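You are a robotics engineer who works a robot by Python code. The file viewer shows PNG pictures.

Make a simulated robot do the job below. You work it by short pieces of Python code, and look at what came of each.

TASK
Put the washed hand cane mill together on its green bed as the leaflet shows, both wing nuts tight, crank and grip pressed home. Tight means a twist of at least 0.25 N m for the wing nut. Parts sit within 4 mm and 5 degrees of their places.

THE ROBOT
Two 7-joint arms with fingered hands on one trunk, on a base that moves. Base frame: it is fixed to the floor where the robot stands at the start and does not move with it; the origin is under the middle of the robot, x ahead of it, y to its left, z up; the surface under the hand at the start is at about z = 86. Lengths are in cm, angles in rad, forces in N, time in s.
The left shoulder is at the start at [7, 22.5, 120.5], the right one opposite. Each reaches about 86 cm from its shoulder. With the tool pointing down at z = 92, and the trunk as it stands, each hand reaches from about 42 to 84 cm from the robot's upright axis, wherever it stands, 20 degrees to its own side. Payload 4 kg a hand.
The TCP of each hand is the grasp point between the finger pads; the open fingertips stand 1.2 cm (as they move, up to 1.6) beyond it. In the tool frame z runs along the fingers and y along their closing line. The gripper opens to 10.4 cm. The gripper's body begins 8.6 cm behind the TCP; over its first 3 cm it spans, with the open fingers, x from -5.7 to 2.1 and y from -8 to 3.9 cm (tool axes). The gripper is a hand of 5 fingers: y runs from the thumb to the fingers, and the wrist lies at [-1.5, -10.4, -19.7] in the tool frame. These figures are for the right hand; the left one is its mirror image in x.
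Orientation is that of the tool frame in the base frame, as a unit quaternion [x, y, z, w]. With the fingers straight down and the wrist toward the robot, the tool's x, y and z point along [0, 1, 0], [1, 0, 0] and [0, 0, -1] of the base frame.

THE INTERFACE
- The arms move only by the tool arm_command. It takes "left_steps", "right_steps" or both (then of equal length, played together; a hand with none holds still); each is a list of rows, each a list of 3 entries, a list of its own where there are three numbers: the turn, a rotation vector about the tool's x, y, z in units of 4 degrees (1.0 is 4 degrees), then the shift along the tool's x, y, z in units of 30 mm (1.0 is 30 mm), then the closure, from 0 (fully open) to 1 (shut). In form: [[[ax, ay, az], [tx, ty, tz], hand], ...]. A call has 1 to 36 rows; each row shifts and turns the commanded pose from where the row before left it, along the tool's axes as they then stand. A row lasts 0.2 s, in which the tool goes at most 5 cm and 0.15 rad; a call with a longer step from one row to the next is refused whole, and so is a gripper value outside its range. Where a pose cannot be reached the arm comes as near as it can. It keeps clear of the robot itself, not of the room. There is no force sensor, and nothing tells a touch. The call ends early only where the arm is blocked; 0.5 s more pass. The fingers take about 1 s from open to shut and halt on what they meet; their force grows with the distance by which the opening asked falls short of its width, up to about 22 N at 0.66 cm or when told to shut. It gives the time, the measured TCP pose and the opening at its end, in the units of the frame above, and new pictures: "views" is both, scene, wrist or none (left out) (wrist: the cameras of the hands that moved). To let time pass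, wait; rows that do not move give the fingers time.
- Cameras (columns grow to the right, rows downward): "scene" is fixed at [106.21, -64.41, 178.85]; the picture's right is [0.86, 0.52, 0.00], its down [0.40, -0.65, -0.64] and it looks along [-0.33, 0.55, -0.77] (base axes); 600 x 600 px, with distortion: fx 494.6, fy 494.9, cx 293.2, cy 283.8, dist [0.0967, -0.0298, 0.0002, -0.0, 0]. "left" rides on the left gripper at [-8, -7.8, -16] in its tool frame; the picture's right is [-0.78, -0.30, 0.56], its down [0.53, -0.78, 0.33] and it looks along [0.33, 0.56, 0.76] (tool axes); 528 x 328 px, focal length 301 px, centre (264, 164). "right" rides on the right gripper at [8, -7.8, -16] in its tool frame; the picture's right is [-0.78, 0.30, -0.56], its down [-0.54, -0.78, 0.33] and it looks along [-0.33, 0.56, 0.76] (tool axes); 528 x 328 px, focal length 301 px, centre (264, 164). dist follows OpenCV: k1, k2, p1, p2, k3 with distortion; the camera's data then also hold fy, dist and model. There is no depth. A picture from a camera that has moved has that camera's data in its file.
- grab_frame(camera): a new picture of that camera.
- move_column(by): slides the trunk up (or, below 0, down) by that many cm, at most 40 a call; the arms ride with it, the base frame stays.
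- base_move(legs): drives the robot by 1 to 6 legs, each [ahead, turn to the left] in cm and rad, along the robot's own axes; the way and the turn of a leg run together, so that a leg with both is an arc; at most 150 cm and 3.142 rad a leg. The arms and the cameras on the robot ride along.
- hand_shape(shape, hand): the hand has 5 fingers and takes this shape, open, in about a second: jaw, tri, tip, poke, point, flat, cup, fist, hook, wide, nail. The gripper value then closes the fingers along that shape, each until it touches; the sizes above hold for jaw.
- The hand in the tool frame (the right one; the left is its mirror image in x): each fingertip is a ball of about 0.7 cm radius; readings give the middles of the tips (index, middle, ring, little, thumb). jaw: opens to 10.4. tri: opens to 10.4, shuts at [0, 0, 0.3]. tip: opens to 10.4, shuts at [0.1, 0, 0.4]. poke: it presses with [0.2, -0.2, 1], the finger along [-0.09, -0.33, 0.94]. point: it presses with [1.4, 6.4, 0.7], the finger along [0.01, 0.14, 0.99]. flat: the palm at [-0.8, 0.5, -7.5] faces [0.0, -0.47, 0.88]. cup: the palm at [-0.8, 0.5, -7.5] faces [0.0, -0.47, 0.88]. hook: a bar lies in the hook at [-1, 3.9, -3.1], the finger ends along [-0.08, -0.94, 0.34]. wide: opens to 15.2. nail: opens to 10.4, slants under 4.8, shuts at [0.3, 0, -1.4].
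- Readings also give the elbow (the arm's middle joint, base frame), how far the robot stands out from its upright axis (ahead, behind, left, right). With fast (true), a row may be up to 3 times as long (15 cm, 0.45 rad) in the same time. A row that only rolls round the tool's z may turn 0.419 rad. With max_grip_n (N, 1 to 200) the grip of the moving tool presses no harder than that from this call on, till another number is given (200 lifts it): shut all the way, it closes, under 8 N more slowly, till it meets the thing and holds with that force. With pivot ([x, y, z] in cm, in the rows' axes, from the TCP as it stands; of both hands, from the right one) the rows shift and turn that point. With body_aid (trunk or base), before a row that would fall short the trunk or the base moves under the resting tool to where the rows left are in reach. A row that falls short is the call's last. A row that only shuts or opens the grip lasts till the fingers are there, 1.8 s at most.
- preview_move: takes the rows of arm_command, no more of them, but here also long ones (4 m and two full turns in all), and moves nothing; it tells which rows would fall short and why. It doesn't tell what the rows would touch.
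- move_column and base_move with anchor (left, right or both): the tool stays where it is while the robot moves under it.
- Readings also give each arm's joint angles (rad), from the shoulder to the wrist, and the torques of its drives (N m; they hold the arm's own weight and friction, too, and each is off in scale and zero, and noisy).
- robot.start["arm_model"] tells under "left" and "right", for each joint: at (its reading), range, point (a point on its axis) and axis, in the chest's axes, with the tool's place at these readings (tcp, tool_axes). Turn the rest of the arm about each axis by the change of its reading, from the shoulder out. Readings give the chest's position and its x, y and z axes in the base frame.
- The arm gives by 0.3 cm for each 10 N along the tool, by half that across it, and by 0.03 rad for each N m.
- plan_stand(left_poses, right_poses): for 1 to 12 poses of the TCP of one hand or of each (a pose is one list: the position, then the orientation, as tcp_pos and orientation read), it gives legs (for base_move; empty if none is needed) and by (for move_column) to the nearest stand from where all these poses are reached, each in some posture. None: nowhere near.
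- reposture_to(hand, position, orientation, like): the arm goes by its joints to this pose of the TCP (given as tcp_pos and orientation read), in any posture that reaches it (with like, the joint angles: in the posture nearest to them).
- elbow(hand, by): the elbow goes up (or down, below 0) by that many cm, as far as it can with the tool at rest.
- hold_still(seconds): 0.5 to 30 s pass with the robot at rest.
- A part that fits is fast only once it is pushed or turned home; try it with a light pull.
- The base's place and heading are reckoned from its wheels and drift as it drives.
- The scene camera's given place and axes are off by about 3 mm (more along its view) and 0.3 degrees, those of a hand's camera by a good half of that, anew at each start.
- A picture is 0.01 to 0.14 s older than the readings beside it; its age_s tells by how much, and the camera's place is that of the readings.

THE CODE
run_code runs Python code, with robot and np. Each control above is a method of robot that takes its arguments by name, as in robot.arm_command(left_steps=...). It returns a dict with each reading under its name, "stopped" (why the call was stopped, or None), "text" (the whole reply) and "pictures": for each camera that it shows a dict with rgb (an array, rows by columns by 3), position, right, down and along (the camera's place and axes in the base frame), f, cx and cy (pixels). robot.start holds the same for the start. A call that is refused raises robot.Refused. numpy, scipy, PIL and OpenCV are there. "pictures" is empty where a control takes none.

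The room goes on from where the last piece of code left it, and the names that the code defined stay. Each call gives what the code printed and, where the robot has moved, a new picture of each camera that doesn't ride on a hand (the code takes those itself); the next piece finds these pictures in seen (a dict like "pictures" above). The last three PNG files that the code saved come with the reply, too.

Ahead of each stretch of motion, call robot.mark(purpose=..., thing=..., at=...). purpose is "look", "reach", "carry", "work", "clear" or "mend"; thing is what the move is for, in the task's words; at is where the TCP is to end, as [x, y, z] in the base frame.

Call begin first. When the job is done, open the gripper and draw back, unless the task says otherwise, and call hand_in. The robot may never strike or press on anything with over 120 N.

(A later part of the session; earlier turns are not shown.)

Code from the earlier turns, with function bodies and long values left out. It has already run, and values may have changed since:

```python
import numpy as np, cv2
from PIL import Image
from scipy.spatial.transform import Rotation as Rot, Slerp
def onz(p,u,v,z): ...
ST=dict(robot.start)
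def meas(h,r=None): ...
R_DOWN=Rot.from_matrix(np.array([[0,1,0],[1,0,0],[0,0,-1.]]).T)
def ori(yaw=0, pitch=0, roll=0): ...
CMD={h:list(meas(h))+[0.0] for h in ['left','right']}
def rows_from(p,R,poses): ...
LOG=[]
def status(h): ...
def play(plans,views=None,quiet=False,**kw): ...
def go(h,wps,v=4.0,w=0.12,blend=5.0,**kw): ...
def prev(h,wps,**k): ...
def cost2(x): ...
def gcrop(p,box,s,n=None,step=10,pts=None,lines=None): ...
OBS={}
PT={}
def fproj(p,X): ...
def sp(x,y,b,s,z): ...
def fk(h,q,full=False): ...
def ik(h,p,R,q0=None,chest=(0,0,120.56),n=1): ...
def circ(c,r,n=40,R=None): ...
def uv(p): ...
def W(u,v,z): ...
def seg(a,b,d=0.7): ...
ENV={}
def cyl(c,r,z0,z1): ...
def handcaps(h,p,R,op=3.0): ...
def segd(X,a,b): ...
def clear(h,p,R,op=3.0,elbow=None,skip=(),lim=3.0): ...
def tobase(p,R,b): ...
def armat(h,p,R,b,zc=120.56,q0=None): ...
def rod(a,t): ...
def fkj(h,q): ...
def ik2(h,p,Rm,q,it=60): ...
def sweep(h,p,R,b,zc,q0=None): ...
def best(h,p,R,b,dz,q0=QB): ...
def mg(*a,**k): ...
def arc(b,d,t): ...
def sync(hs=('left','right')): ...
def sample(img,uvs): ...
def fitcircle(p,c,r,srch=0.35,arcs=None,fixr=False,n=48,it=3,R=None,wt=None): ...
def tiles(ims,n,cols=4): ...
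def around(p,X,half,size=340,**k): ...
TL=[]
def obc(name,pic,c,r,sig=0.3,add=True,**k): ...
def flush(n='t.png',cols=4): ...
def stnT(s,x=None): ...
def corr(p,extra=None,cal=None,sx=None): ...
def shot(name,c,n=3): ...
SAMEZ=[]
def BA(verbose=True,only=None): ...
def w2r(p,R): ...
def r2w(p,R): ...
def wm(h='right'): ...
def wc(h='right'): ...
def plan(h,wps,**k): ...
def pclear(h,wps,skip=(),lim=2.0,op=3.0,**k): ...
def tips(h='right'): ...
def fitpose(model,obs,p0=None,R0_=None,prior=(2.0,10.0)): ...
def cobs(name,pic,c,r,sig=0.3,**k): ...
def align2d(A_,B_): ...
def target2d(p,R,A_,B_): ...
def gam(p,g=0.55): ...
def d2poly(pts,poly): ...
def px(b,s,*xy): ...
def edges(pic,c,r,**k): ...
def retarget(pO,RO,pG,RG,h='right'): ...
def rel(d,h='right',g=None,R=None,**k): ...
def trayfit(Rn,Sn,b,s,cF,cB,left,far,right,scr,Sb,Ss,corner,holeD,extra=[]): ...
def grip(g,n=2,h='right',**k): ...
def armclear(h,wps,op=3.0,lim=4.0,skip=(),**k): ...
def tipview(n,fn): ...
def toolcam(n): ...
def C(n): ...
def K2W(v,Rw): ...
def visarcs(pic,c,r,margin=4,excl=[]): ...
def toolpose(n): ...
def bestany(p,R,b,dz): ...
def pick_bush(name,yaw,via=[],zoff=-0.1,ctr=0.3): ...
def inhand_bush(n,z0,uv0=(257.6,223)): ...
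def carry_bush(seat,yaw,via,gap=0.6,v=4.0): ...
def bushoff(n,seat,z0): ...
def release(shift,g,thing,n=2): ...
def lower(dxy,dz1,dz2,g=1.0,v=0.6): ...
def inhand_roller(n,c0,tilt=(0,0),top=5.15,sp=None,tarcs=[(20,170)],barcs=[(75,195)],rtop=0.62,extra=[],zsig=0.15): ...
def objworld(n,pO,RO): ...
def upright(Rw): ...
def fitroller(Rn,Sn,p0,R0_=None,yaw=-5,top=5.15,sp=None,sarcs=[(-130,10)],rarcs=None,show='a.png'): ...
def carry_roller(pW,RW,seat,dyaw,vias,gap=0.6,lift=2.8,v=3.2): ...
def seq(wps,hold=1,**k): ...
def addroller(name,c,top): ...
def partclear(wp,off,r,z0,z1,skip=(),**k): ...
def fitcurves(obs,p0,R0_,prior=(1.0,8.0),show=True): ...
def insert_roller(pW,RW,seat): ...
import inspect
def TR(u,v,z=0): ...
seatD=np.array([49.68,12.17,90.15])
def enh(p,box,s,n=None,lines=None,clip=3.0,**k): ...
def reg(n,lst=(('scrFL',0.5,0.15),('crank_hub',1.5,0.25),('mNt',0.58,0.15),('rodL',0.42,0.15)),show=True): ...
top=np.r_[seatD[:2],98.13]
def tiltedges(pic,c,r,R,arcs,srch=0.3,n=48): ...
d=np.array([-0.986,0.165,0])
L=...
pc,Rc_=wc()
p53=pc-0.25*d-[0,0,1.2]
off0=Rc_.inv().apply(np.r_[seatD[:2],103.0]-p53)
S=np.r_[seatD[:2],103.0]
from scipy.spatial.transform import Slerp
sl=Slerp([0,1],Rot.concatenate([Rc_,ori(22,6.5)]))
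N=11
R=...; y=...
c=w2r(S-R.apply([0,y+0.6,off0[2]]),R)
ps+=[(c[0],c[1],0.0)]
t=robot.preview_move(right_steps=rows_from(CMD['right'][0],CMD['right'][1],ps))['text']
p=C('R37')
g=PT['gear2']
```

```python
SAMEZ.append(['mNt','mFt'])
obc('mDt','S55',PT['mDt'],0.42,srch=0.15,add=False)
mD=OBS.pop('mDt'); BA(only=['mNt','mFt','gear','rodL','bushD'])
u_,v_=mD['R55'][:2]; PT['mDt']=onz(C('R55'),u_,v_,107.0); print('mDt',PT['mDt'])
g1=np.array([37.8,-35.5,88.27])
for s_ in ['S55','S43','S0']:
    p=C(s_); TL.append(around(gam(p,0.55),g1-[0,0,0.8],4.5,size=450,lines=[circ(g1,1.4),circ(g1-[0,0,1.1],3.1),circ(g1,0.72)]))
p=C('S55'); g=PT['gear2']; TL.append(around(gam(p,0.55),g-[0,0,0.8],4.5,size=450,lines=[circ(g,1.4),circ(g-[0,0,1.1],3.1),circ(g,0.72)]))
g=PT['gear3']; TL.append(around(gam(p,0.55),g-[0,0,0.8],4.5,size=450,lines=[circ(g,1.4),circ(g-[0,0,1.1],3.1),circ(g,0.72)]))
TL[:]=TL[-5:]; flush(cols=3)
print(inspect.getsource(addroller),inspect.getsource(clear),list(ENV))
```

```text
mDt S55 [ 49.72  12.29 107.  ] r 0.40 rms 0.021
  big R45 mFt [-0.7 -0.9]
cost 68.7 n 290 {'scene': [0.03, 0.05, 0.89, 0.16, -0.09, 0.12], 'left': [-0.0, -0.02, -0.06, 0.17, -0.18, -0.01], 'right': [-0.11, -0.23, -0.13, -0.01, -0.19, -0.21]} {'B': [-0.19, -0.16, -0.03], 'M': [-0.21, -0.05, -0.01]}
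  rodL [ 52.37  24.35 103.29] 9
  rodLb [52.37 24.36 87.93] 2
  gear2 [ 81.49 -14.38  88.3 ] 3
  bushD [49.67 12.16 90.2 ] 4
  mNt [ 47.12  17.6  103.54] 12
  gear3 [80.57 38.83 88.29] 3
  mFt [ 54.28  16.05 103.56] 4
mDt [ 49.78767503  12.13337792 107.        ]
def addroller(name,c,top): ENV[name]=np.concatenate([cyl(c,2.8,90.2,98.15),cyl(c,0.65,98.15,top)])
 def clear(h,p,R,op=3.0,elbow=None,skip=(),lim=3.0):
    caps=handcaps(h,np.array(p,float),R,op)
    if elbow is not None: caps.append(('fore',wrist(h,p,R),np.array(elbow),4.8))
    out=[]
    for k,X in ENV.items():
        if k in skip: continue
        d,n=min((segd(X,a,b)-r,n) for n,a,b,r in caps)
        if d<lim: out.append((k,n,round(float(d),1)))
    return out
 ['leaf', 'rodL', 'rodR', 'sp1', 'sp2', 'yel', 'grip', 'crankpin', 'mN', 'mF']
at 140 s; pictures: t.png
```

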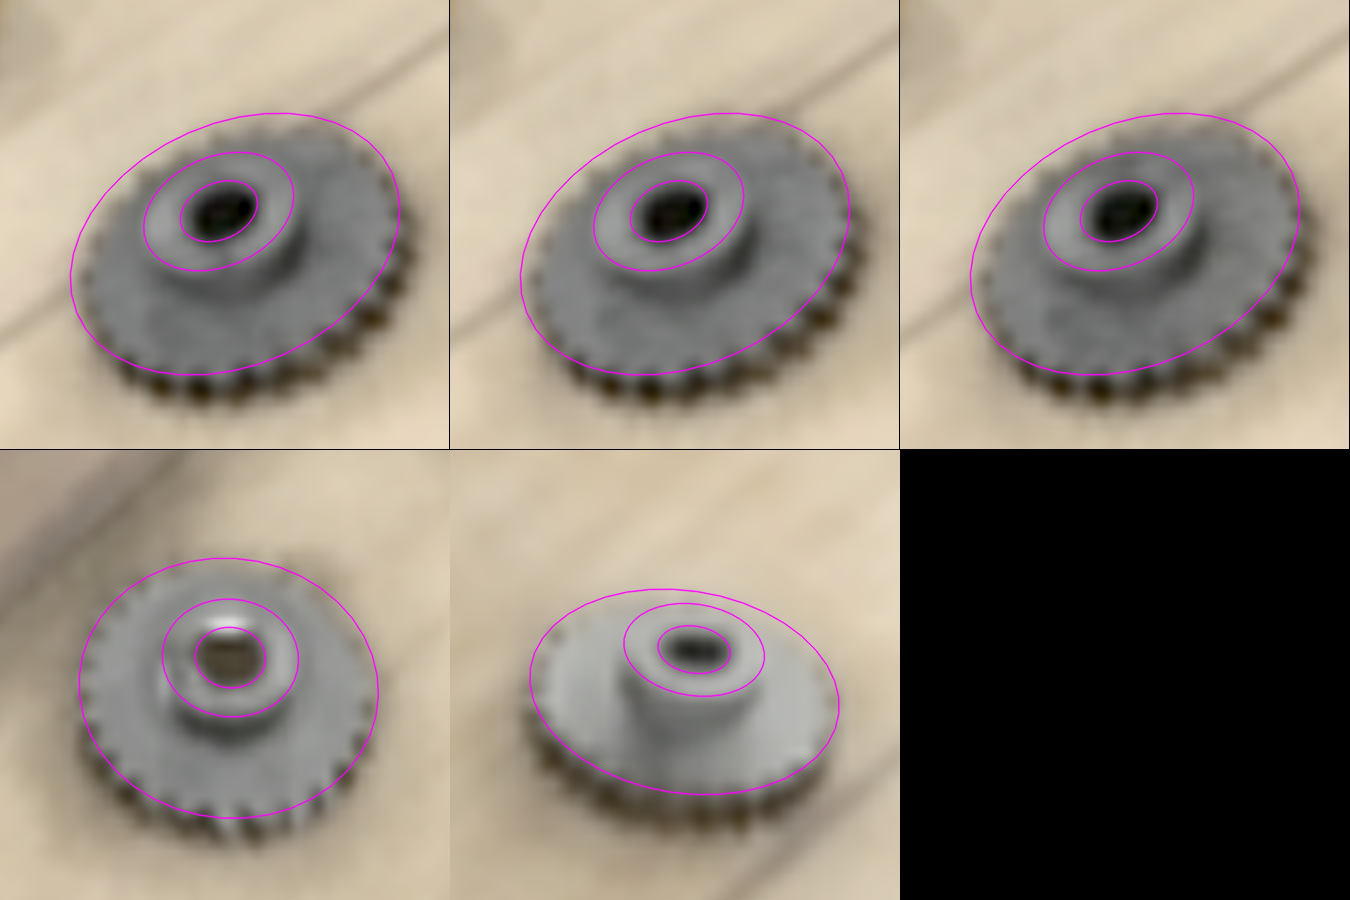

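```python
addroller('mD',PT['mDt'],107.0)
c1,r1,_,_=fitcircle(C('S55'),g1,0.68,srch=0.25); c2,r2,_,_=fitcircle(C('S55'),PT['gear2'],0.68,srch=0.25); print(c1,r1,c2,r2)
PT['gear1']=np.r_[c1[:2],88.28]
def gearwp(name,yaw,via,ctr=0.25,zoff=0.05):
    b=PT[name]; R=ori(yaw); t=b+R.apply([0,ctr,0])+[0,0,zoff]
    return via+[(t+[0,0,3.5],R,0.52,4.0),(t,R,0.54,1.5)],t
pc,Rc_=wc()
for yaw in (5,15,25):
    wp,t=gearwp('gear1',yaw,[(pc+[0,-0.5,5.5],Rc_,0.1,2.5),(np.array([42,-14,106]),ori(yaw+2,2),0.5)])
    armclear('right',wp,op=8,blend=3,skip=('mD',)); prev('right',wp,blend=3)
for yaw in (-10,0,10,20):
    X=np.array([49.9,12.1,110.3]); prev('right',[(pc+[0,0,8],Rc_,0),(X,ori(yaw),1),(X-[0,0,10],ori(yaw),1)])
```

```text
[ 37.90692929 -35.49602541  88.27      ] 0.7184788065933183 [ 81.52761311 -14.39622268  88.29712756] 0.7320319854914545
clearance {'rodR': (3.9, 'fing', [42.0, 5.0, 108.0])} | joint margin -0.38 end q [ 1.52  1.98 -2.5   2.27  0.02 -0.39  1.15] elbow [  8. -49. 129.]
19 right hand would fall short: row 3, 4, 5, 6, 7, 8, 9, 10, 11, 12, 13, 14, 15, 16 (row 3: joint 4 at its end (1 is at the shoulder); short by 0.4 cm and 0.0 rad; another posture of the arm reaches the last pose; with body_aid the robot looks for a place from which the rows are in reach)
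right fingertips at the last pose, as now bent (base frame): [[44.1, -34.1, 88.0], [44.8, -35.8, 88.0], [37.9, -38.0, 93.8], [37.9, -39.1, 94.5], [32.5, -36.0, 88.1]]
clearance {'rodR': (3.8, 'fing', [42.0, 1.0, 107.0])} | joint margin -0.36 end q [ 1.5   1.98 -2.45  2.23  0.32 -0.26  0.74] elbow [  8. -49. 129.]
19 right hand would fall short: row 3, 4, 5, 6, 7, 8, 9, 10, 11, 12, 13, 14, 15, 16 (row 3: joint 4 at its end (1 is at the shoulder); short by 0.4 cm and 0.0 rad; another posture of the arm reaches the last pose; with body_aid the robot looks for a place from which the rows are in reach)
right fingertips at the last pose, as now bent (base frame): [[43.8, -33.1, 88.0], [44.7, -34.7, 88.0], [38.4, -38.0, 93.8], [38.6, -39.1, 94.5], [32.6, -37.0, 88.1]]
clearance {'rodR': (3.8, 'fing', [42.0, 1.0, 107.0])} | joint margin -0.34 end q [ 1.37  1.93 -2.33  2.18  0.78 -0.14  0.22] elbow [ 10. -49. 131.]
19 right hand would fall short: row 3, 4, 5, 6, 7, 8, 9, 10, 11, 12, 13, 14, 15, 16 (row 3: joint 4 at its end (1 is at the shoulder); short by 0.5 cm and 0.0 rad; another posture of the arm reaches the last pose; with body_aid the robot looks for a place from which the rows are in reach)
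right fingertips at the last pose, as now bent (base frame): [[43.3, -32.1, 88.0], [44.5, -33.6, 88.0], [38.8, -37.9, 93.8], [39.2, -39.0, 94.6], [33.0, -37.9, 88.1]]
12 every row is in reach
11 every row is in reach
10 every row is in reach
10 every row is in reach
at 140 s; pictures: scene
```

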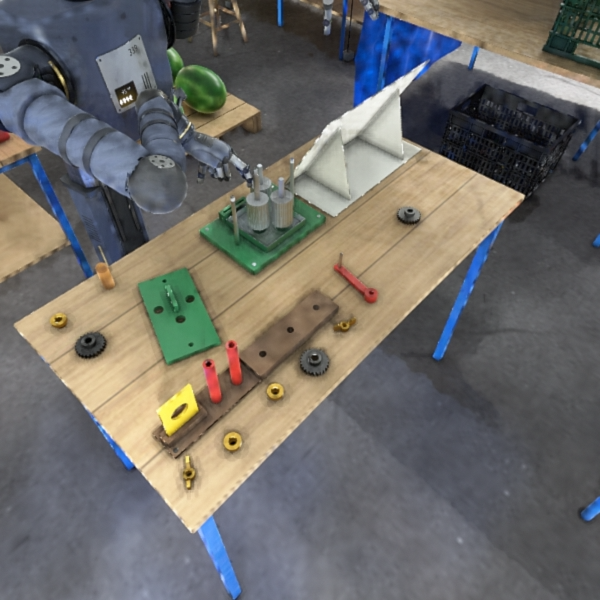

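```python
pc,Rc_=wc()
wp,t=gearwp('gear2',0,[(np.array([43.9,9.2,106.0]),ori(16,2),0.4,2.0),(np.array([52,3.5,108.5]),ori(6),0.5),(np.array([73,-10,98]),ori(0),0.5)])
armclear('right',wp,op=6,blend=3); ok=prev('right',wp,blend=3)
for p_,R_,g_ in plan('right',wp,blend=3)[:7]:
    pw,Rw=r2w(p_,R_); y=0.7+5.2*(1-g_); print(pw.round(1),round(g_,2),[(pw+Rw.apply([x,y,0.35])).round(1).tolist() for x in (0.9,-0.9)])
```

```text
clearance {'rodR': (3.6, 'curl', [43.0, 9.0, 103.0]), 'mD': (0.6, 'fing', [45.0, 9.0, 106.0])} | joint margin 0.08 end q [ 1.26  0.51 -1.76  1.15  0.83 -0.73  1.07] elbow [ 48. -32. 121.]
19 every row is in reach
[ 42.9   9.3 103.5] 0.1 [[47.6, 12.0, 103.6], [48.3, 10.3, 103.6]]
[ 43.5   9.2 105. ] 0.28 [[47.5, 11.4, 104.9], [48.1, 9.7, 104.9]]
[ 44.6   8.7 106.1] 0.41 [[48.0, 10.5, 105.9], [48.5, 8.8, 105.9]]
[ 47.1   7.  107. ] 0.44 [[50.4, 8.6, 106.7], [50.8, 6.8, 106.7]]
[ 50.2   4.8 107.9] 0.48 [[53.4, 6.2, 107.6], [53.7, 4.4, 107.6]]
[ 53.3   2.7 107.8] 0.5 [[56.5, 3.9, 107.4], [56.6, 2.1, 107.4]]
[ 56.3   0.7 106.3] 0.5 [[59.5, 1.9, 106.0], [59.7, 0.1, 106.0]]
at 140 s; pictures: scene
```

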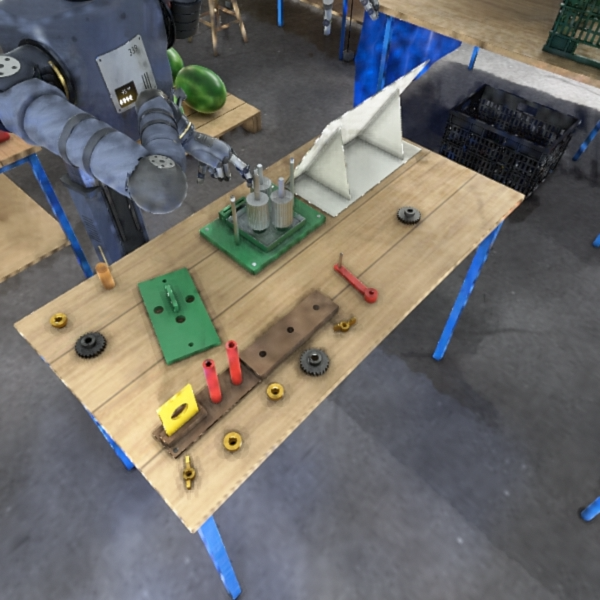

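```python
wp,t=gearwp('gear2',0,[(np.array([43.9,8.0,106.4]),ori(16,2),0.4,2.0),(np.array([52,2.5,108.0]),ori(6),0.5),(np.array([73,-10,98]),ori(0),0.5)])
armclear('right',wp,op=6,blend=3)
if prev('right',wp,blend=3):
    robot.mark(purpose='reach',thing='gear',at=[float(x) for x in t])
    go('right',wp,blend=3); print(ST['right_fingertips'])
    shot('R56','right'); g=PT['gear2']
    Image.fromarray(gcrop(gam(C('R56'),0.7),(180,150,340,300),6,lines=[circ(g,1.4),circ(g-[0,0,1.1],3.1),circ(g,0.72)])).save('a.png')
```

```text
clearance {'rodR': (3.3, 'fing', [45.0, 8.0, 106.0]), 'mD': (1.3, 'fing', [44.0, 8.0, 105.0])} | joint margin 0.07 end q [ 1.27  0.51 -1.77  1.15  0.84 -0.73  1.07] elbow [ 49. -32. 121.]
19 every row is in reach
t=144.6 right tcp [ 82.02 -14.3   88.38] err [0.06 0.02 0.03] rot err [-0.3 -0.2  0.2] w 4.85
[[0.86, 3.08, 0.36], [-0.96, 3.07, 0.45], [-2.49, -0.71, -5.63], [-3.56, -0.8, -6.23], [0.05, -3.3, 0.33]]
at 145 s; pictures: scene, a.png
```

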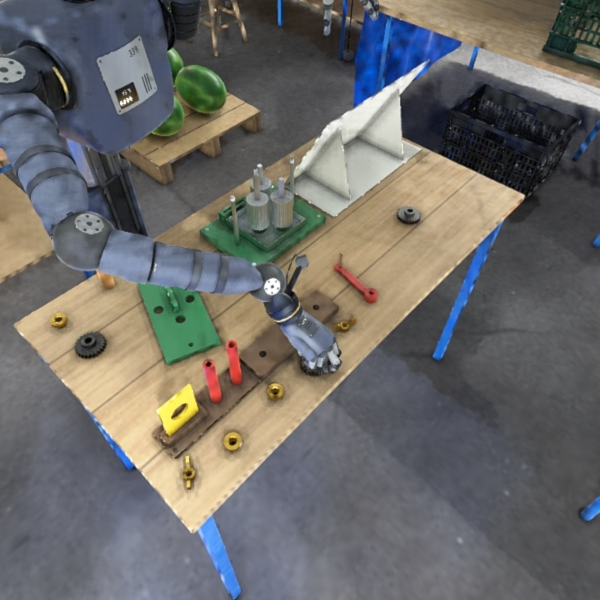

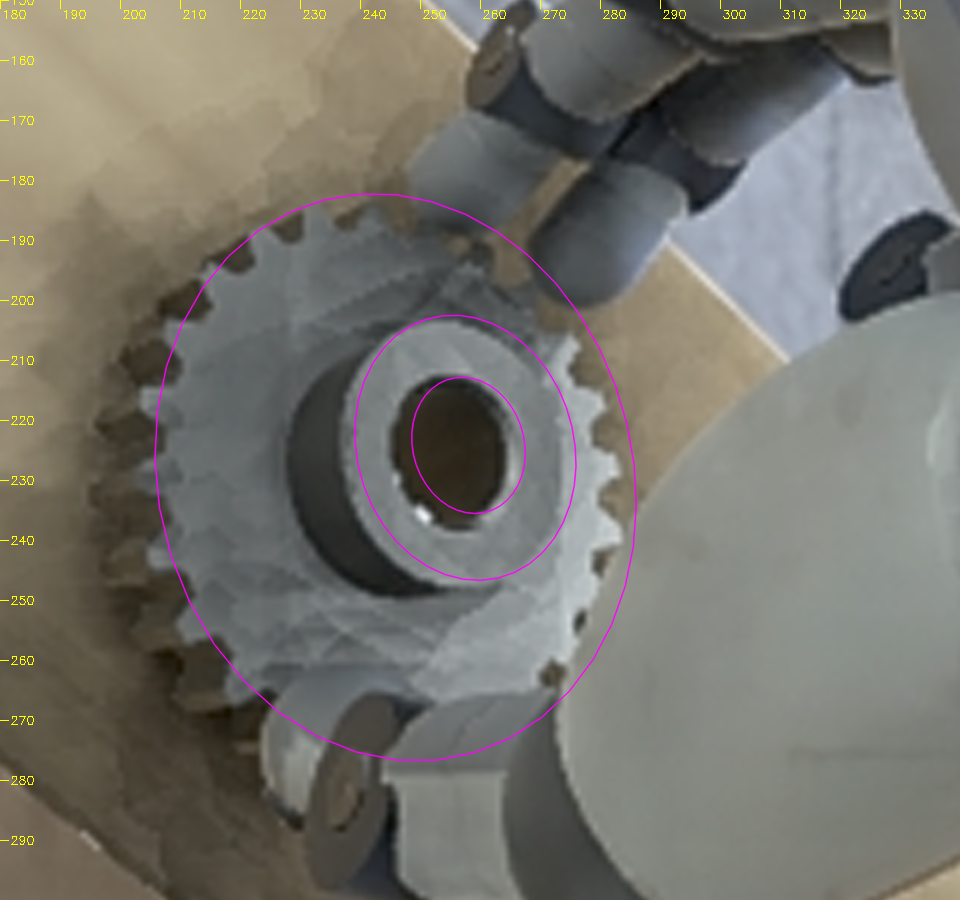

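```python
grip(1.0,1,max_grip_n=10); print(ST['right_fingertips'])
shot('R57','right')
p=C('R57_t'); z0=88.28-wm()[0][2]; print(z0, p['position'])
def gearfit(n,z0,uv0=(256,223),show=True):
    k=n+'_t'; p=C(k); c0=onz(p,*uv0,z0)
    c0,_,_,_=fitcircle(p,c0,0.8,srch=0.35,fixr=True)
    c1,r1=obc('inhand',k,c0,1.4,add=False,srch=0.12); c2,r2=obc('inhand',k,c0,0.82,add=False,srch=0.1)
    return c1,r1,c2,r2
print(gearfit('R57',z0)); flush()
Image.fromarray(gcrop(gam(C('R57'),0.7),(180,150,340,300),6)).save('a.png')
```

```text
t=145.7 right tcp [ 82.05 -14.28  88.41] err [0.09 0.04 0.06] rot err [-0.3 -0.2  0.2] w 2.81
[[0.91, 1.7, 0.45], [-0.88, 1.72, 0.41], [-2.49, -0.71, -5.63], [-3.56, -0.8, -6.23], [-0.05, -2.81, 0.3]]
-0.12999999999999545 [-7.75387683  8.20056828 16.02121534]
inhand R57_t [-0.39  0.05 -0.13] r 1.40 rms 0.009
inhand R57_t [-0.4   0.06 -0.13] r 0.82 rms 0.008
(array([-0.39319435,  0.04945955, -0.13      ]), np.float64(1.397875051321991), array([-0.40067531,  0.05600576, -0.13      ]), np.float64(0.8190975703368971))
at 146 s; pictures: scene, t.png, a.png
```

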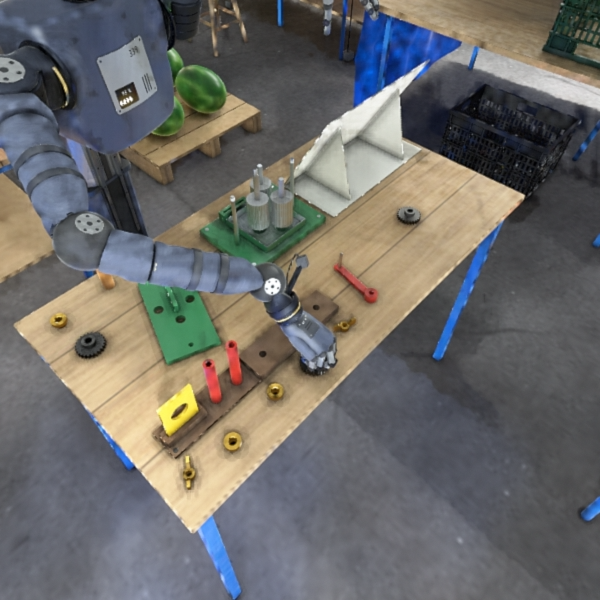

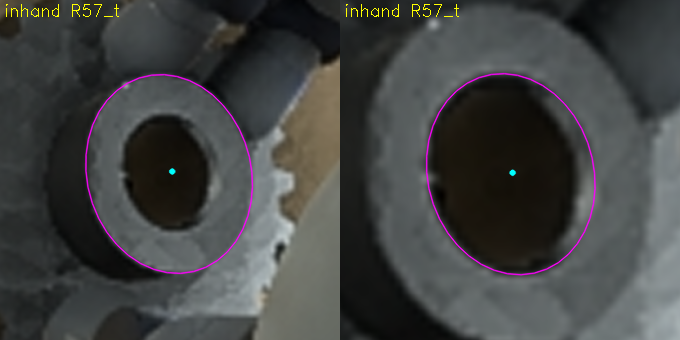

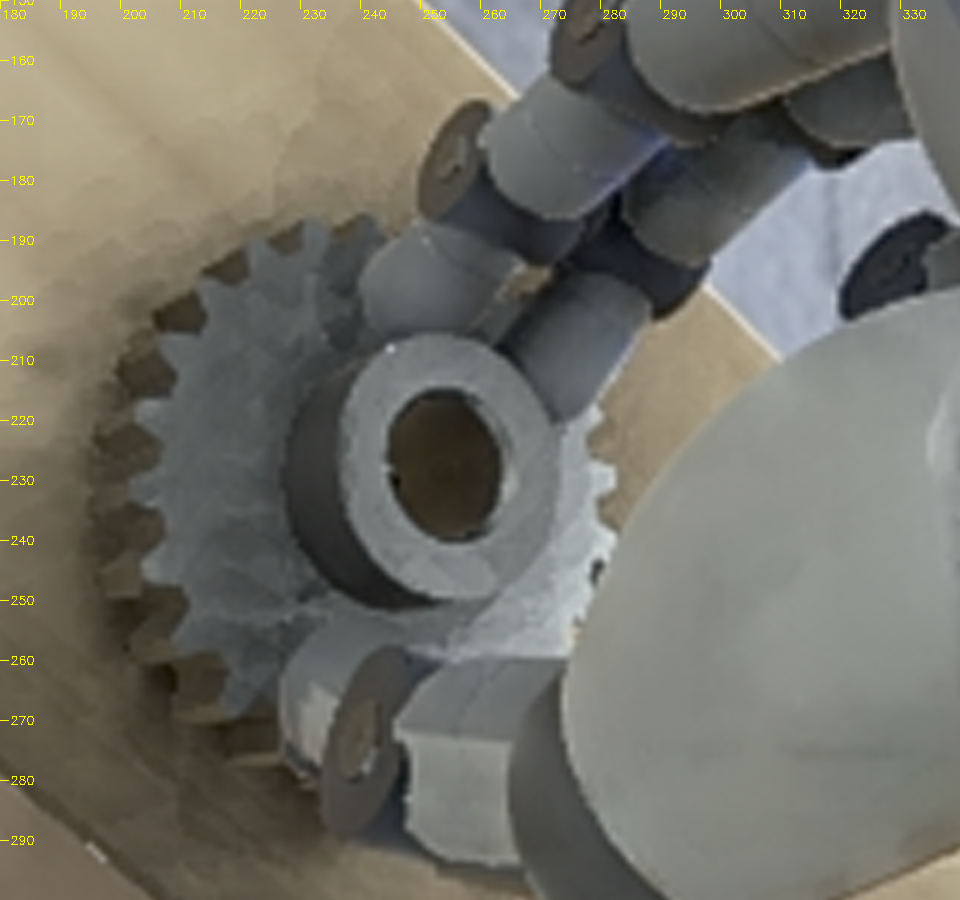

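```python
import re
for t in LOG[-2:]: print([l for l in t.split('\n') if 'right' in l and ('torq' in l or 'finger' in l)])
print(LOG[-1][:1500])
p=C('R57_t'); tp=np.array(ST['right_fingertips']); K=lambda v:R_DOWN.apply(v)
Ls=[]
for i in (0,1,4):
    X=K(tp[i]); dv=X-p['position']; dv/=np.linalg.norm(dv); Rr=Rot.align_vectors([dv],[[0,0,1]])[0]; Ls.append(circ(X,0.7,R=Rr))
Image.fromarray(gcrop(gam(p,0.55),(200,170,300,300),8,lines=Ls)).save('a.png')
shot('S57','scene'); Image.fromarray(around(gam(C('S57'),0.6),PT['gear2'],7,size=800)).save('b.png')
```

```text
['right_fingertips: [[0.86, 3.08, 0.36], [-0.96, 3.07, 0.45], [-2.49, -0.71, -5.63], [-3.56, -0.8, -6.23], [0.05, -3.3, 0.33]]', 'right_joint torques: [17.74, 0.89, 6.34, -0.47, -0.51, 0.49, 0.02]']
['right_fingertips: [[0.91, 1.7, 0.45], [-0.88, 1.72, 0.41], [-2.49, -0.71, -5.63], [-3.56, -0.8, -6.23], [-0.05, -2.81, 0.3]]', 'right_joint torques: [17.3, 1.49, 6.16, -0.49, -0.44, 0.35, 0.01]']
clock: 145.7
left_tcp_pos: [52.47, 51.83, 124.98]
left_orientation: [0.541, 0.821, 0.107, 0.15]
left_grip_width: 10.35
left_shape: jaw
left_fingertips: [[-0.59, 5.8, 0.32], [1.07, 5.97, 0.36], [2.75, 5.96, 0.04], [4.33, 5.68, -1.92], [-0.08, -5.86, 0.16]]
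left_joint angles: [1.229, 2.122, -0.974, 2.347, 1.244, -0.866, 0.976]
left_joint torques: [-0.8, 4.71, 5.62, -1.92, -0.6, 0.64, 0.03]
left_elbow: [5.65, 56.14, 136.17]
right_tcp_pos: [82.05, -14.28, 88.41]
right_orientation: [0.706, 0.708, -0.001, 0.003]
right_grip_width: 2.81
right_shape: tri
right_fingertips: [[0.91, 1.7, 0.45], [-0.88, 1.72, 0.41], [-2.49, -0.71, -5.63], [-3.56, -0.8, -6.23], [-0.05, -2.81, 0.3]]
right_joint angles: [1.281, 0.51, -1.778, 1.161, 0.843, -0.731, 1.075]
right_joint torques: [17.3, 1.49, 6.16, -0.49, -0.44, 0.35, 0.01]
right_elbow: [48.57, -32.25, 120.87]
right joints allow a turn about the tool's z of: [1.396, -0.349]
trunk travel left (down, up): [-79.4, 14.6]
robot x, y, heading: [13.18, 4.42, -0.002]
stands out: [74.4, 27.0, 58.6, 44.3]
chest position: [13.27, 4.59, 130.0]
chest axes: [[1.0, -0.0014, -0.0002], [0.0014, 1.0, -0.0001], [0.0002, 0.0001, 1.0]]
at 146 s; pictures: a.png, b.png
```

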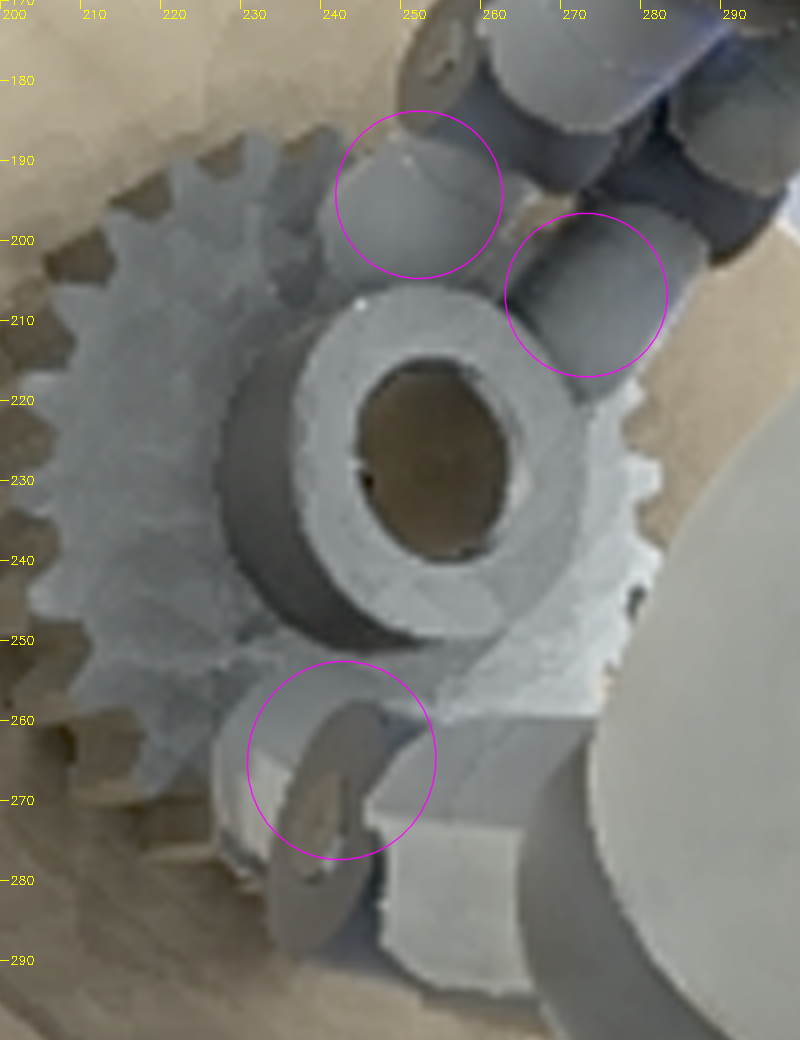

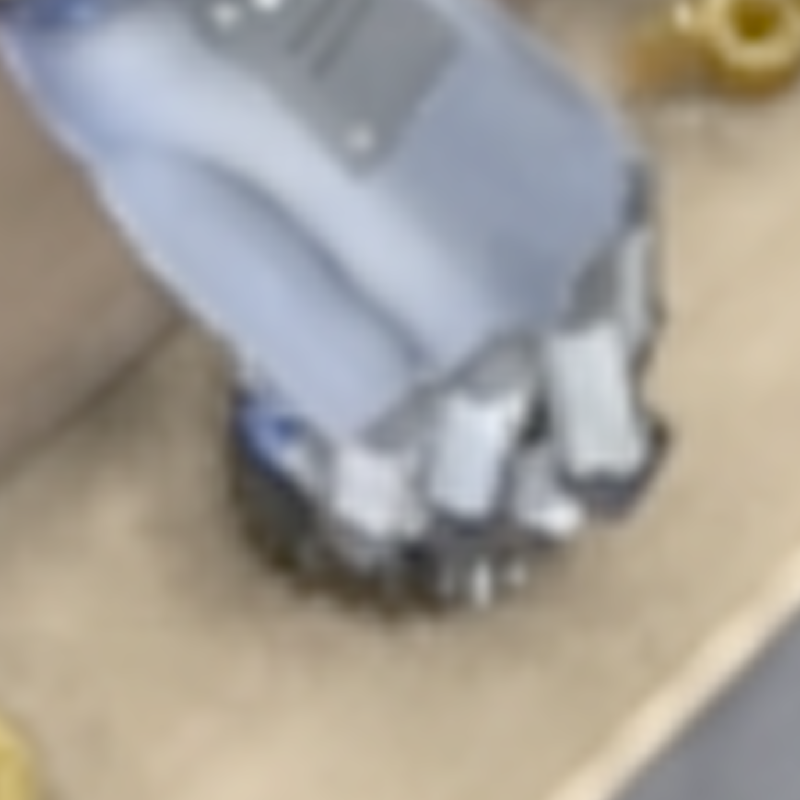

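```python
pc,Rc_=wc(); c=w2r(pc+[0,0,0.2],Rc_); play({'right':[(c[0],c[1],1.0)]*2}); print(ST['right_fingertips'],ST['right_joint torques'])
shot('R58','right'); z0=88.28-wm()[0][2]; print(z0,gearfit('R58',z0)); TL.clear()
Image.fromarray(gcrop(gam(C('R58'),0.55),(190,170,300,300),8)).save('a.png')
```

```text
t=146.8 right tcp [ 81.92 -14.41  88.42] err [-0.04 -0.09 -0.13] rot err [-0.3 -0.2  0.2] w 2.00
[[0.87, 1.33, 0.39], [-0.96, 1.3, 0.46], [-2.49, -0.67, -6.26], [-3.63, -0.87, -6.77], [0.04, -2.23, 0.28]] [19.24, 1.5, 7.02, -0.61, -0.59, 0.54, 0.05]
inhand R58_t [-0.49  0.07 -0.14] r 1.39 rms 0.012
inhand R58_t [-0.47  0.07 -0.14] r 0.82 rms 0.004
-0.14000000000000057 (array([-0.48624953,  0.06961776, -0.14      ]), np.float64(1.3915802178311094), array([-0.47047775,  0.06719296, -0.14      ]), np.float64(0.8213992995408514))
at 147 s; pictures: scene, a.png
```

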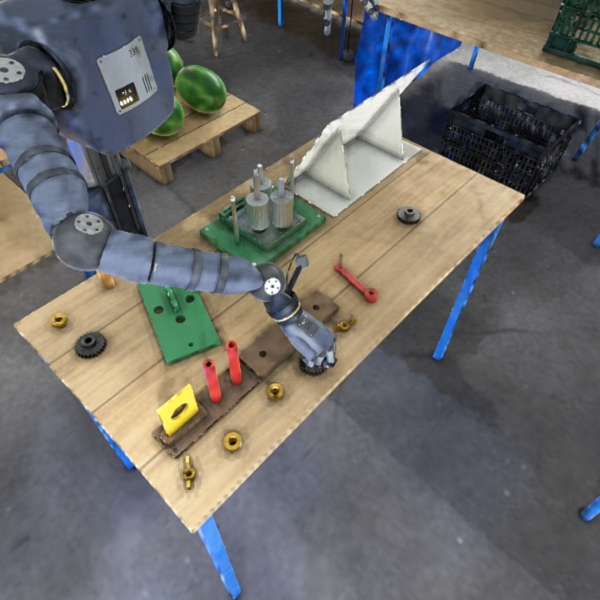

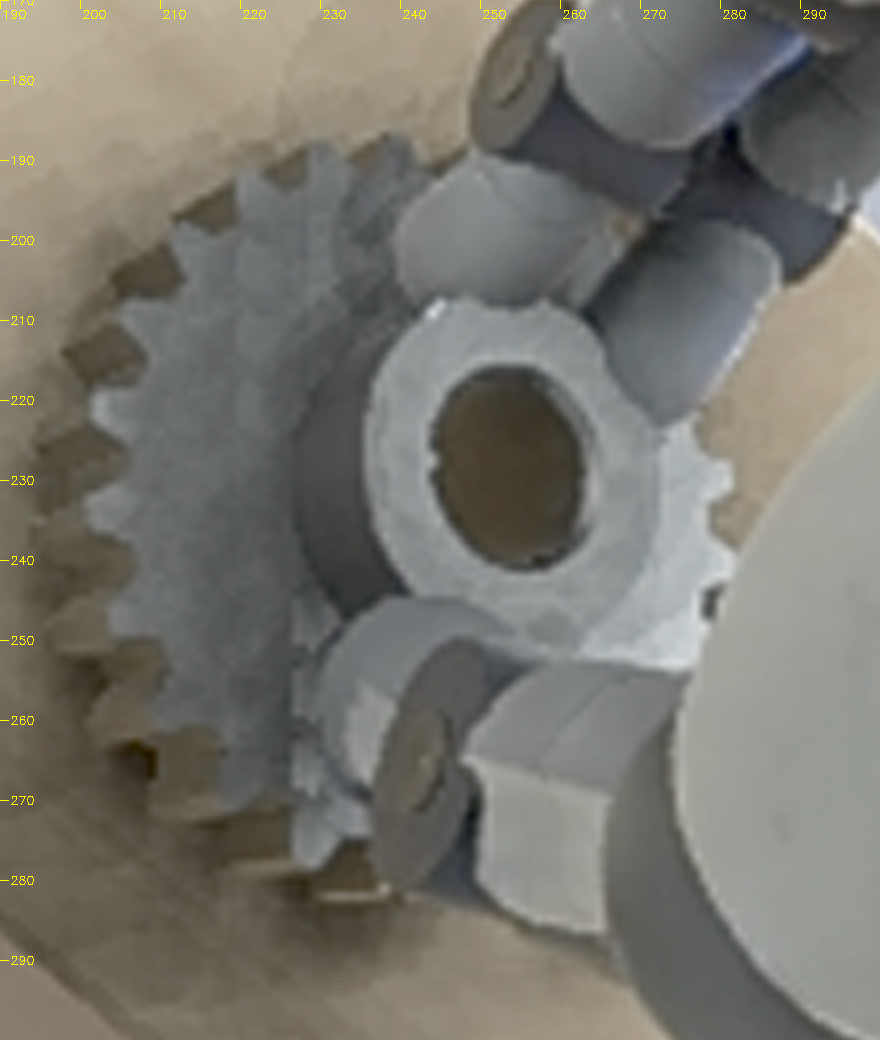

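```python
HG=2.32; offG=np.array([-0.48,0.07,-0.14]); PT['mDt']=np.array([49.73,12.15,107.05])
def carry_part(top,yaw,via,off,H,thing,zend,gap=0.6,v=4.0,r=3.2,up=2.0,pitch=0,lift=4,**k):
    Rp=ori(yaw,pitch); tgt=np.array(top)+[0,0,H+gap]-K2W(off,Rp); pc,Rc_=wc()
    wp=([(pc+[0,0,lift],Rc_,1.0)] if lift else [])+via+[(tgt+[0,0,up],Rp,1.0,3.5),(tgt,Rp,1.0,1.5)]
    armclear('right',wp,op=3,blend=3); partclear(wp,R_DOWN.inv().apply(off),r,-H,0,blend=3)
    if not prev('right',wp+[(np.r_[tgt[:2],zend],Rp,1.0)],blend=3): return False
    robot.mark(purpose='carry',thing=thing,at=[float(tgt[0]),float(tgt[1]),float(zend)])
    go('right',wp,v=v,blend=3); print(ST['right_joint angles'],ST['right_elbow'],ST['right_fingertips']); return True
if carry_part(PT['mDt'],0,[(np.array([61,2,109]),ori(0),1.0)],offG,HG,'gear',100.6):
    shot('R59','right'); shot('S59','scene')
    reg('R59',lst=(('scrFL',0.5,0.17),('crank_hub',1.5,0.3),('mNt',0.58,0.2),('mFt',0.58,0.2),('rodL',0.44,0.2)))
    Image.fromarray(gcrop(gam(C('R59'),0.7),(0,0,528,328),2.4,step=20)).save('a.png')
```

```text
clearance {'mD': (2.3, 'thumb', [50.0, 12.0, 110.0])} | joint margin 0.15 end q [ 1.6   0.04 -1.59  2.12  1.   -1.84  2.01] elbow [ 53. -17. 131.]
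part clearance {}
21 every row is in reach
t=150.7 right tcp [ 50.45  12.08 110.08] err [ 0.03 -0.06 -0.03] rot err [-0.3 -0.2  0.2] w 1.89
[1.714, 0.031, -1.667, 2.121, 1.082, -1.742, 2.063] [52.87, -17.0, 134.08] [[0.87, 1.33, 0.39], [-0.96, 1.3, 0.46], [-2.48, -0.49, -6.47], [-3.75, -0.6, -7.03], [0.04, -2.23, 0.28]]
scrFL R59 [60.52 24.6  88.06] r 0.50 rms 0.005
crank_hub R59 [83.87  8.08 87.89] r 1.50 rms 0.013
mNt R59 [ 47.1   17.63 103.54] r 0.56 rms 0.007
mFt R59 [ 54.27  16.11 103.56] r 0.57 rms 0.008
rodL R59 [ 52.31  24.36 103.29] r 0.46 rms 0.014
  big R45 mFt [-0.7 -1.1]
cost 70.4 n 300 {'scene': [0.04, 0.05, 0.88, 0.16, -0.09, 0.12], 'left': [0.0, -0.0, -0.07, 0.16, -0.17, 0.0], 'right': [-0.11, -0.23, -0.14, -0.01, -0.21, -0.2]} {'B': [-0.18, -0.16, -0.03], 'M': [-0.21, -0.05, -0.01]}
at 151 s; pictures: scene, r.png, a.png
```

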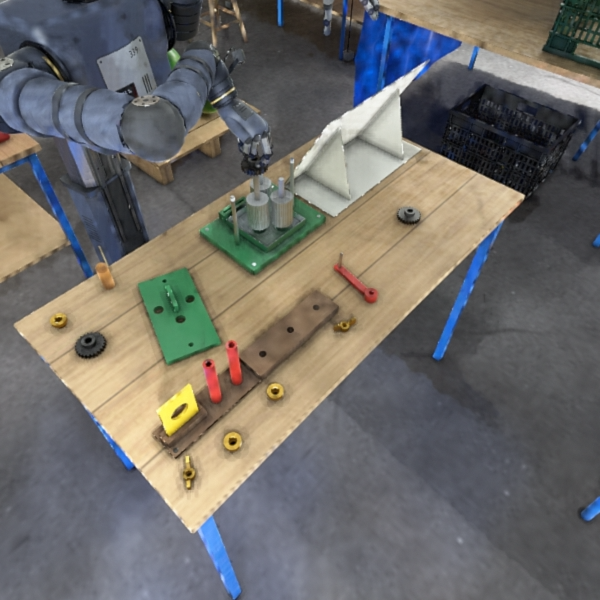

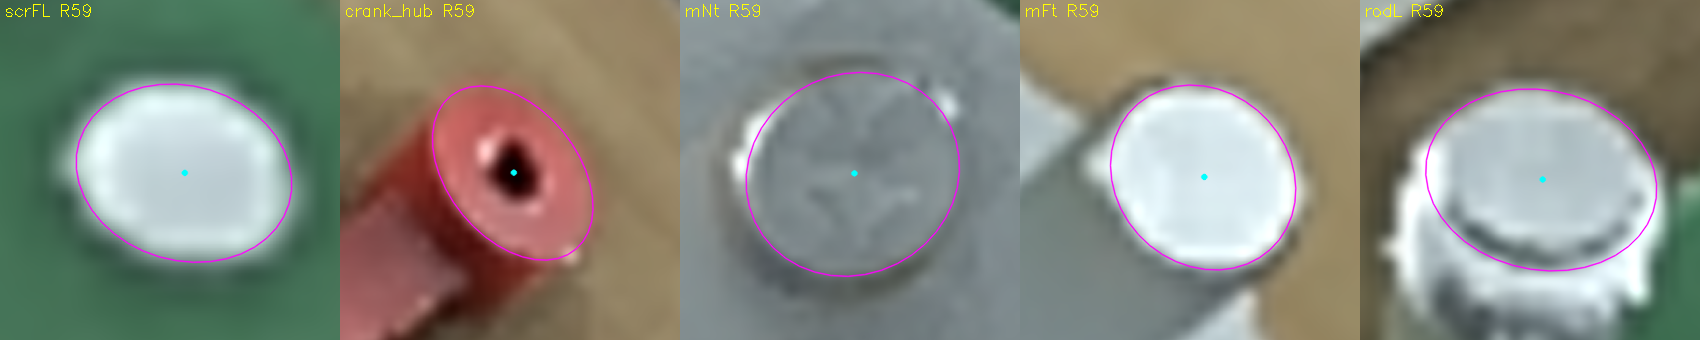

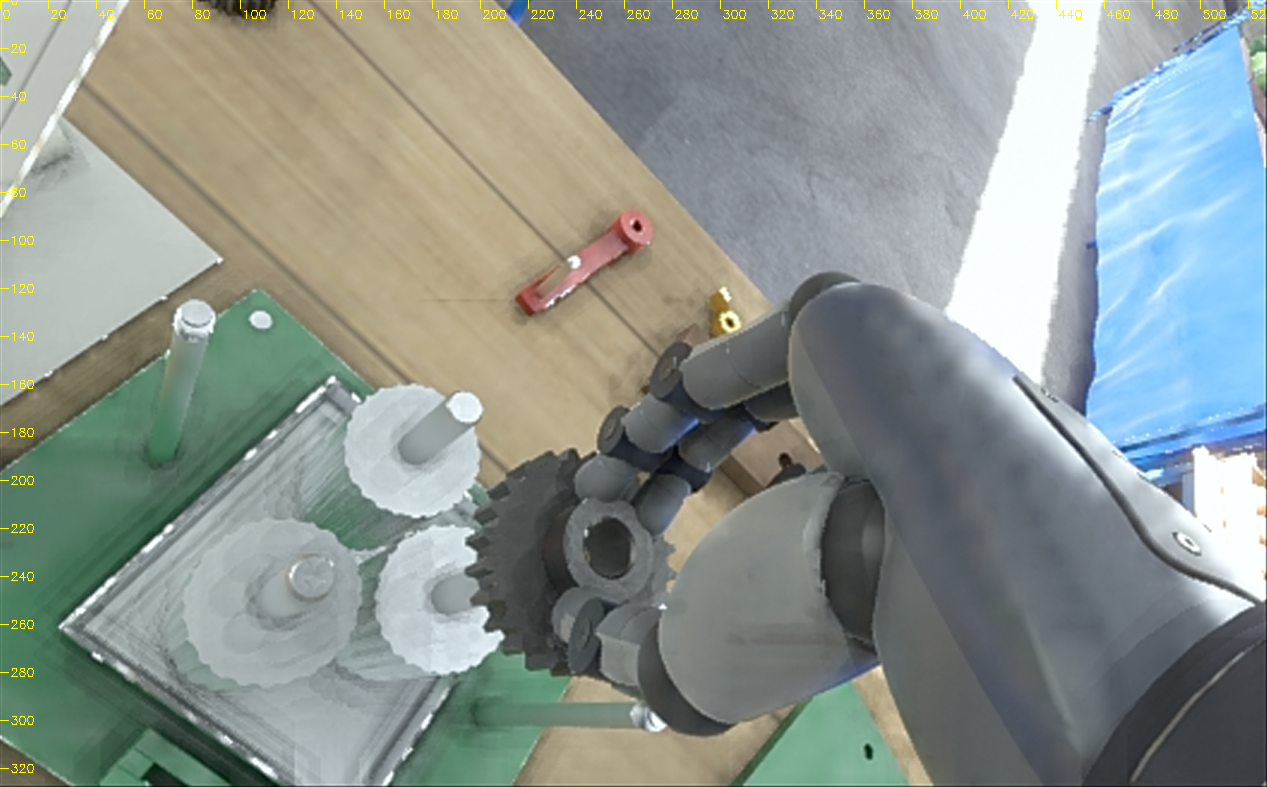

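```python
def partoff(n,top,z0,H,fit=gearfit):
    c1,r1,c2,r2=fit(n,z0); c=(c1+c2)/2; pk,Rk=toolpose(n); bot=pk+Rk.apply(c-[0,0,H]); d=bot-top
    print('inhand',c.round(2),'tool',pk.round(2),'tilt',np.degrees(Rk.as_rotvec()).round(1),'read',wm()[0].round(2),'cmd',wc()[0].round(2),'bottom - top',d.round(2)); return d
d=partoff('R59',PT['mDt'],-0.14,HG)
cD,_=obc('drumD','R59',np.r_[seatD[:2],98.2],2.76,add=False,srch=0.2,arcs=[(20,220)],fixr=True)
cN,_=obc('drumN','R59',np.r_[PT['mNt'][:2],98.2],2.76,add=False,srch=0.2,fixr=True)
cF,_=obc('drumF','R59',np.r_[PT['mFt'][:2],98.2],2.76,add=False,srch=0.2,fixr=True)
flush(cols=5)
def teeth(pic,c,r0=2.55,r1=3.4,arcs=None,show='a.png'):
    """polar strip round c (cm), to read teeth count and phase"""
    p=C(pic); a=np.radians(np.arange(0,360,0.25)); rr=np.linspace(r0-0.3,r1+0.3,90)
    X=c+np.stack([np.cos(a),np.sin(a),0*a],-1)[None]*rr[:,None,None]
    col=sample(gam(p,0.6)['rgb'],fproj(p,X.reshape(-1,3)).reshape(len(rr),-1,2)).astype(np.uint8).copy()
    for k in range(0,360,15): cv2.line(col,(k*4,0),(k*4,8),(255,255,0),1); cv2.putText(col,str(k),(k*4+2,20),0,0.35,(255,255,0),1)
    for r_ in (2.6,2.8,3.0,3.2): y=int(round((r_-rr[0])/(rr[1]-rr[0]))); col[y,::6]=(255,0,255)
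    return col
Image.fromarray(np.vstack([teeth(n+'_t',c_-[0,0,1.1]) for n,c_ in (('R57',np.array([-0.4,0.05,-0.13])),('R58',offG),('R59',offG))])).save('a.png')
```

```text
inhand R59_t [-0.48  0.12 -0.14] r 1.39 rms 0.011
inhand R59_t [-0.48  0.11 -0.14] r 0.82 rms 0.010
inhand [-0.48  0.11 -0.14] tool [ 50.15  12.07 110.04] tilt [-0.4 -0.   0.2] read [ 50.24  12.02 110.08] cmd [ 50.22  12.08 110.11] bottom - top [-0.06  0.02  0.53]
drumD R59 [49.77 12.14 98.2 ] r 2.76 rms 0.019
drumN R59 [47.14 17.55 98.2 ] r 2.76 rms 0.031
drumF R59 [54.34 16.02 98.2 ] r 2.76 rms 0.020
at 151 s; pictures: t.png, a.png
```

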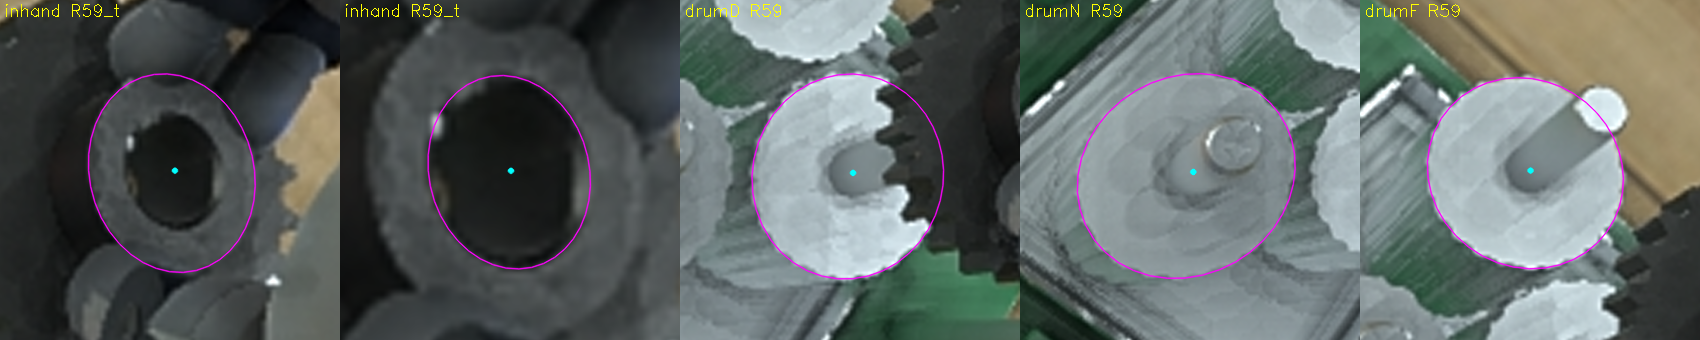

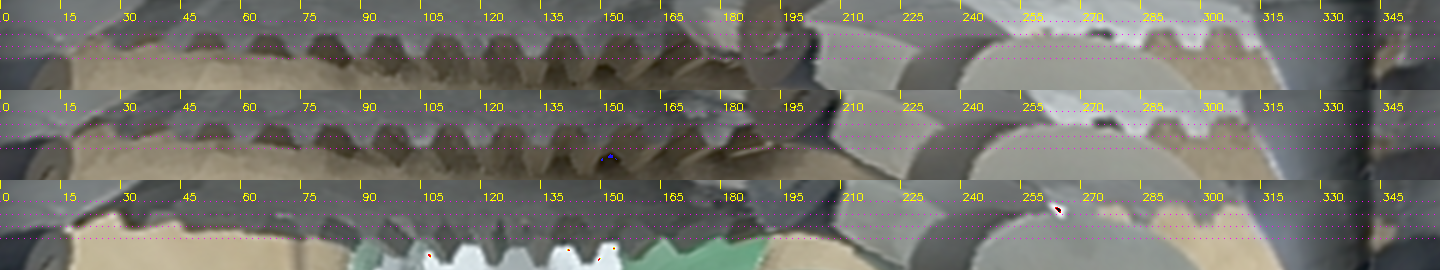

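```python
def press_state(t0):
    t1=np.array(ST['right_joint torques']); ez=meas('right')[0][2]-CMD['right'][0][2]; return (t1-t0).round(2),round(float(ez),2)
def slide(dxy,steps,v=(0.6,1.0,1.6),lim=0.27,g=1.0):
    t0=np.array(ST['right_joint torques'])
    for i,dz in enumerate(steps):
        pc,Rc_=wc(); vv=v[min(i,len(v)-1)]
        if i==0 and np.linalg.norm(dxy)>0.12: seq([(pc+[dxy[0],dxy[1],0],Rc_,g),(pc+[dxy[0],dxy[1],-dz],Rc_,g)],v=vv)
        elif i==0: go('right',[(pc+[dxy[0],dxy[1],-dz],Rc_,g)],v=vv)
        elif dz>2.5: go('right',[(pc-[0,0,dz-0.8],Rc_,g,vv),(pc-[0,0,dz],Rc_,g,0.5)],v=vv,blend=0.1)
        else: go('right',[(pc-[0,0,dz],Rc_,g)],v=vv)
        dt,ez=press_state(t0); print('  dtorque',dt,'ez',ez)
        if i<len(steps)-1 and (ez>lim or dt[4]>0.9): print('held up'); return False
    return True
slide([0.09,-0.01],[1.3,2.0,6.15]); print(ST['right_fingertips'])
shot('R60','right'); shot('S60','scene')
gt=np.r_[49.77,12.14,98.2+HG]
Image.fromarray(gcrop(gam(C('R60'),0.7),(130,130,340,300),5,lines=[circ(gt,1.4),circ(gt-[0,0,1.1],3.1)])).save('a.png')
Image.fromarray(around(gam(C('S60'),0.7),gt,9,size=800,lines=[circ(gt-[0,0,1.1],3.1),circ(gt-[0,0,HG],3.1)])).save('b.png')
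```

```text
t=151.7 right tcp [ 50.55  12.23 108.72] err [ 0.04  0.1  -0.09] rot err [-0.3 -0.2  0.2] w 1.89
  dtorque [ 0.14 -0.42  0.44  0.21  0.05 -0.04  0.07] ez -0.09
t=152.6 right tcp [ 50.49  12.14 106.69] err [-0.02  0.01 -0.12] rot err [-0.3 -0.2  0.2] w 1.89
  dtorque [ 0.1  -0.24 -0.03  1.1   0.06 -0.08  0.07] ez -0.12
t=154.2 right tcp [ 50.53  11.98 100.73] err [ 0.02 -0.15  0.07] rot err [-0.3 -0.3  0.2] w 1.89
  dtorque [-1.33 -0.78 -1.36  1.14  0.48  0.25 -0.01] ez 0.07
[[0.87, 1.33, 0.39], [-0.96, 1.3, 0.46], [-2.45, -0.38, -6.56], [-3.75, -0.6, -7.03], [0.16, -2.23, 0.25]]
at 154 s; pictures: scene, a.png, b.png
```

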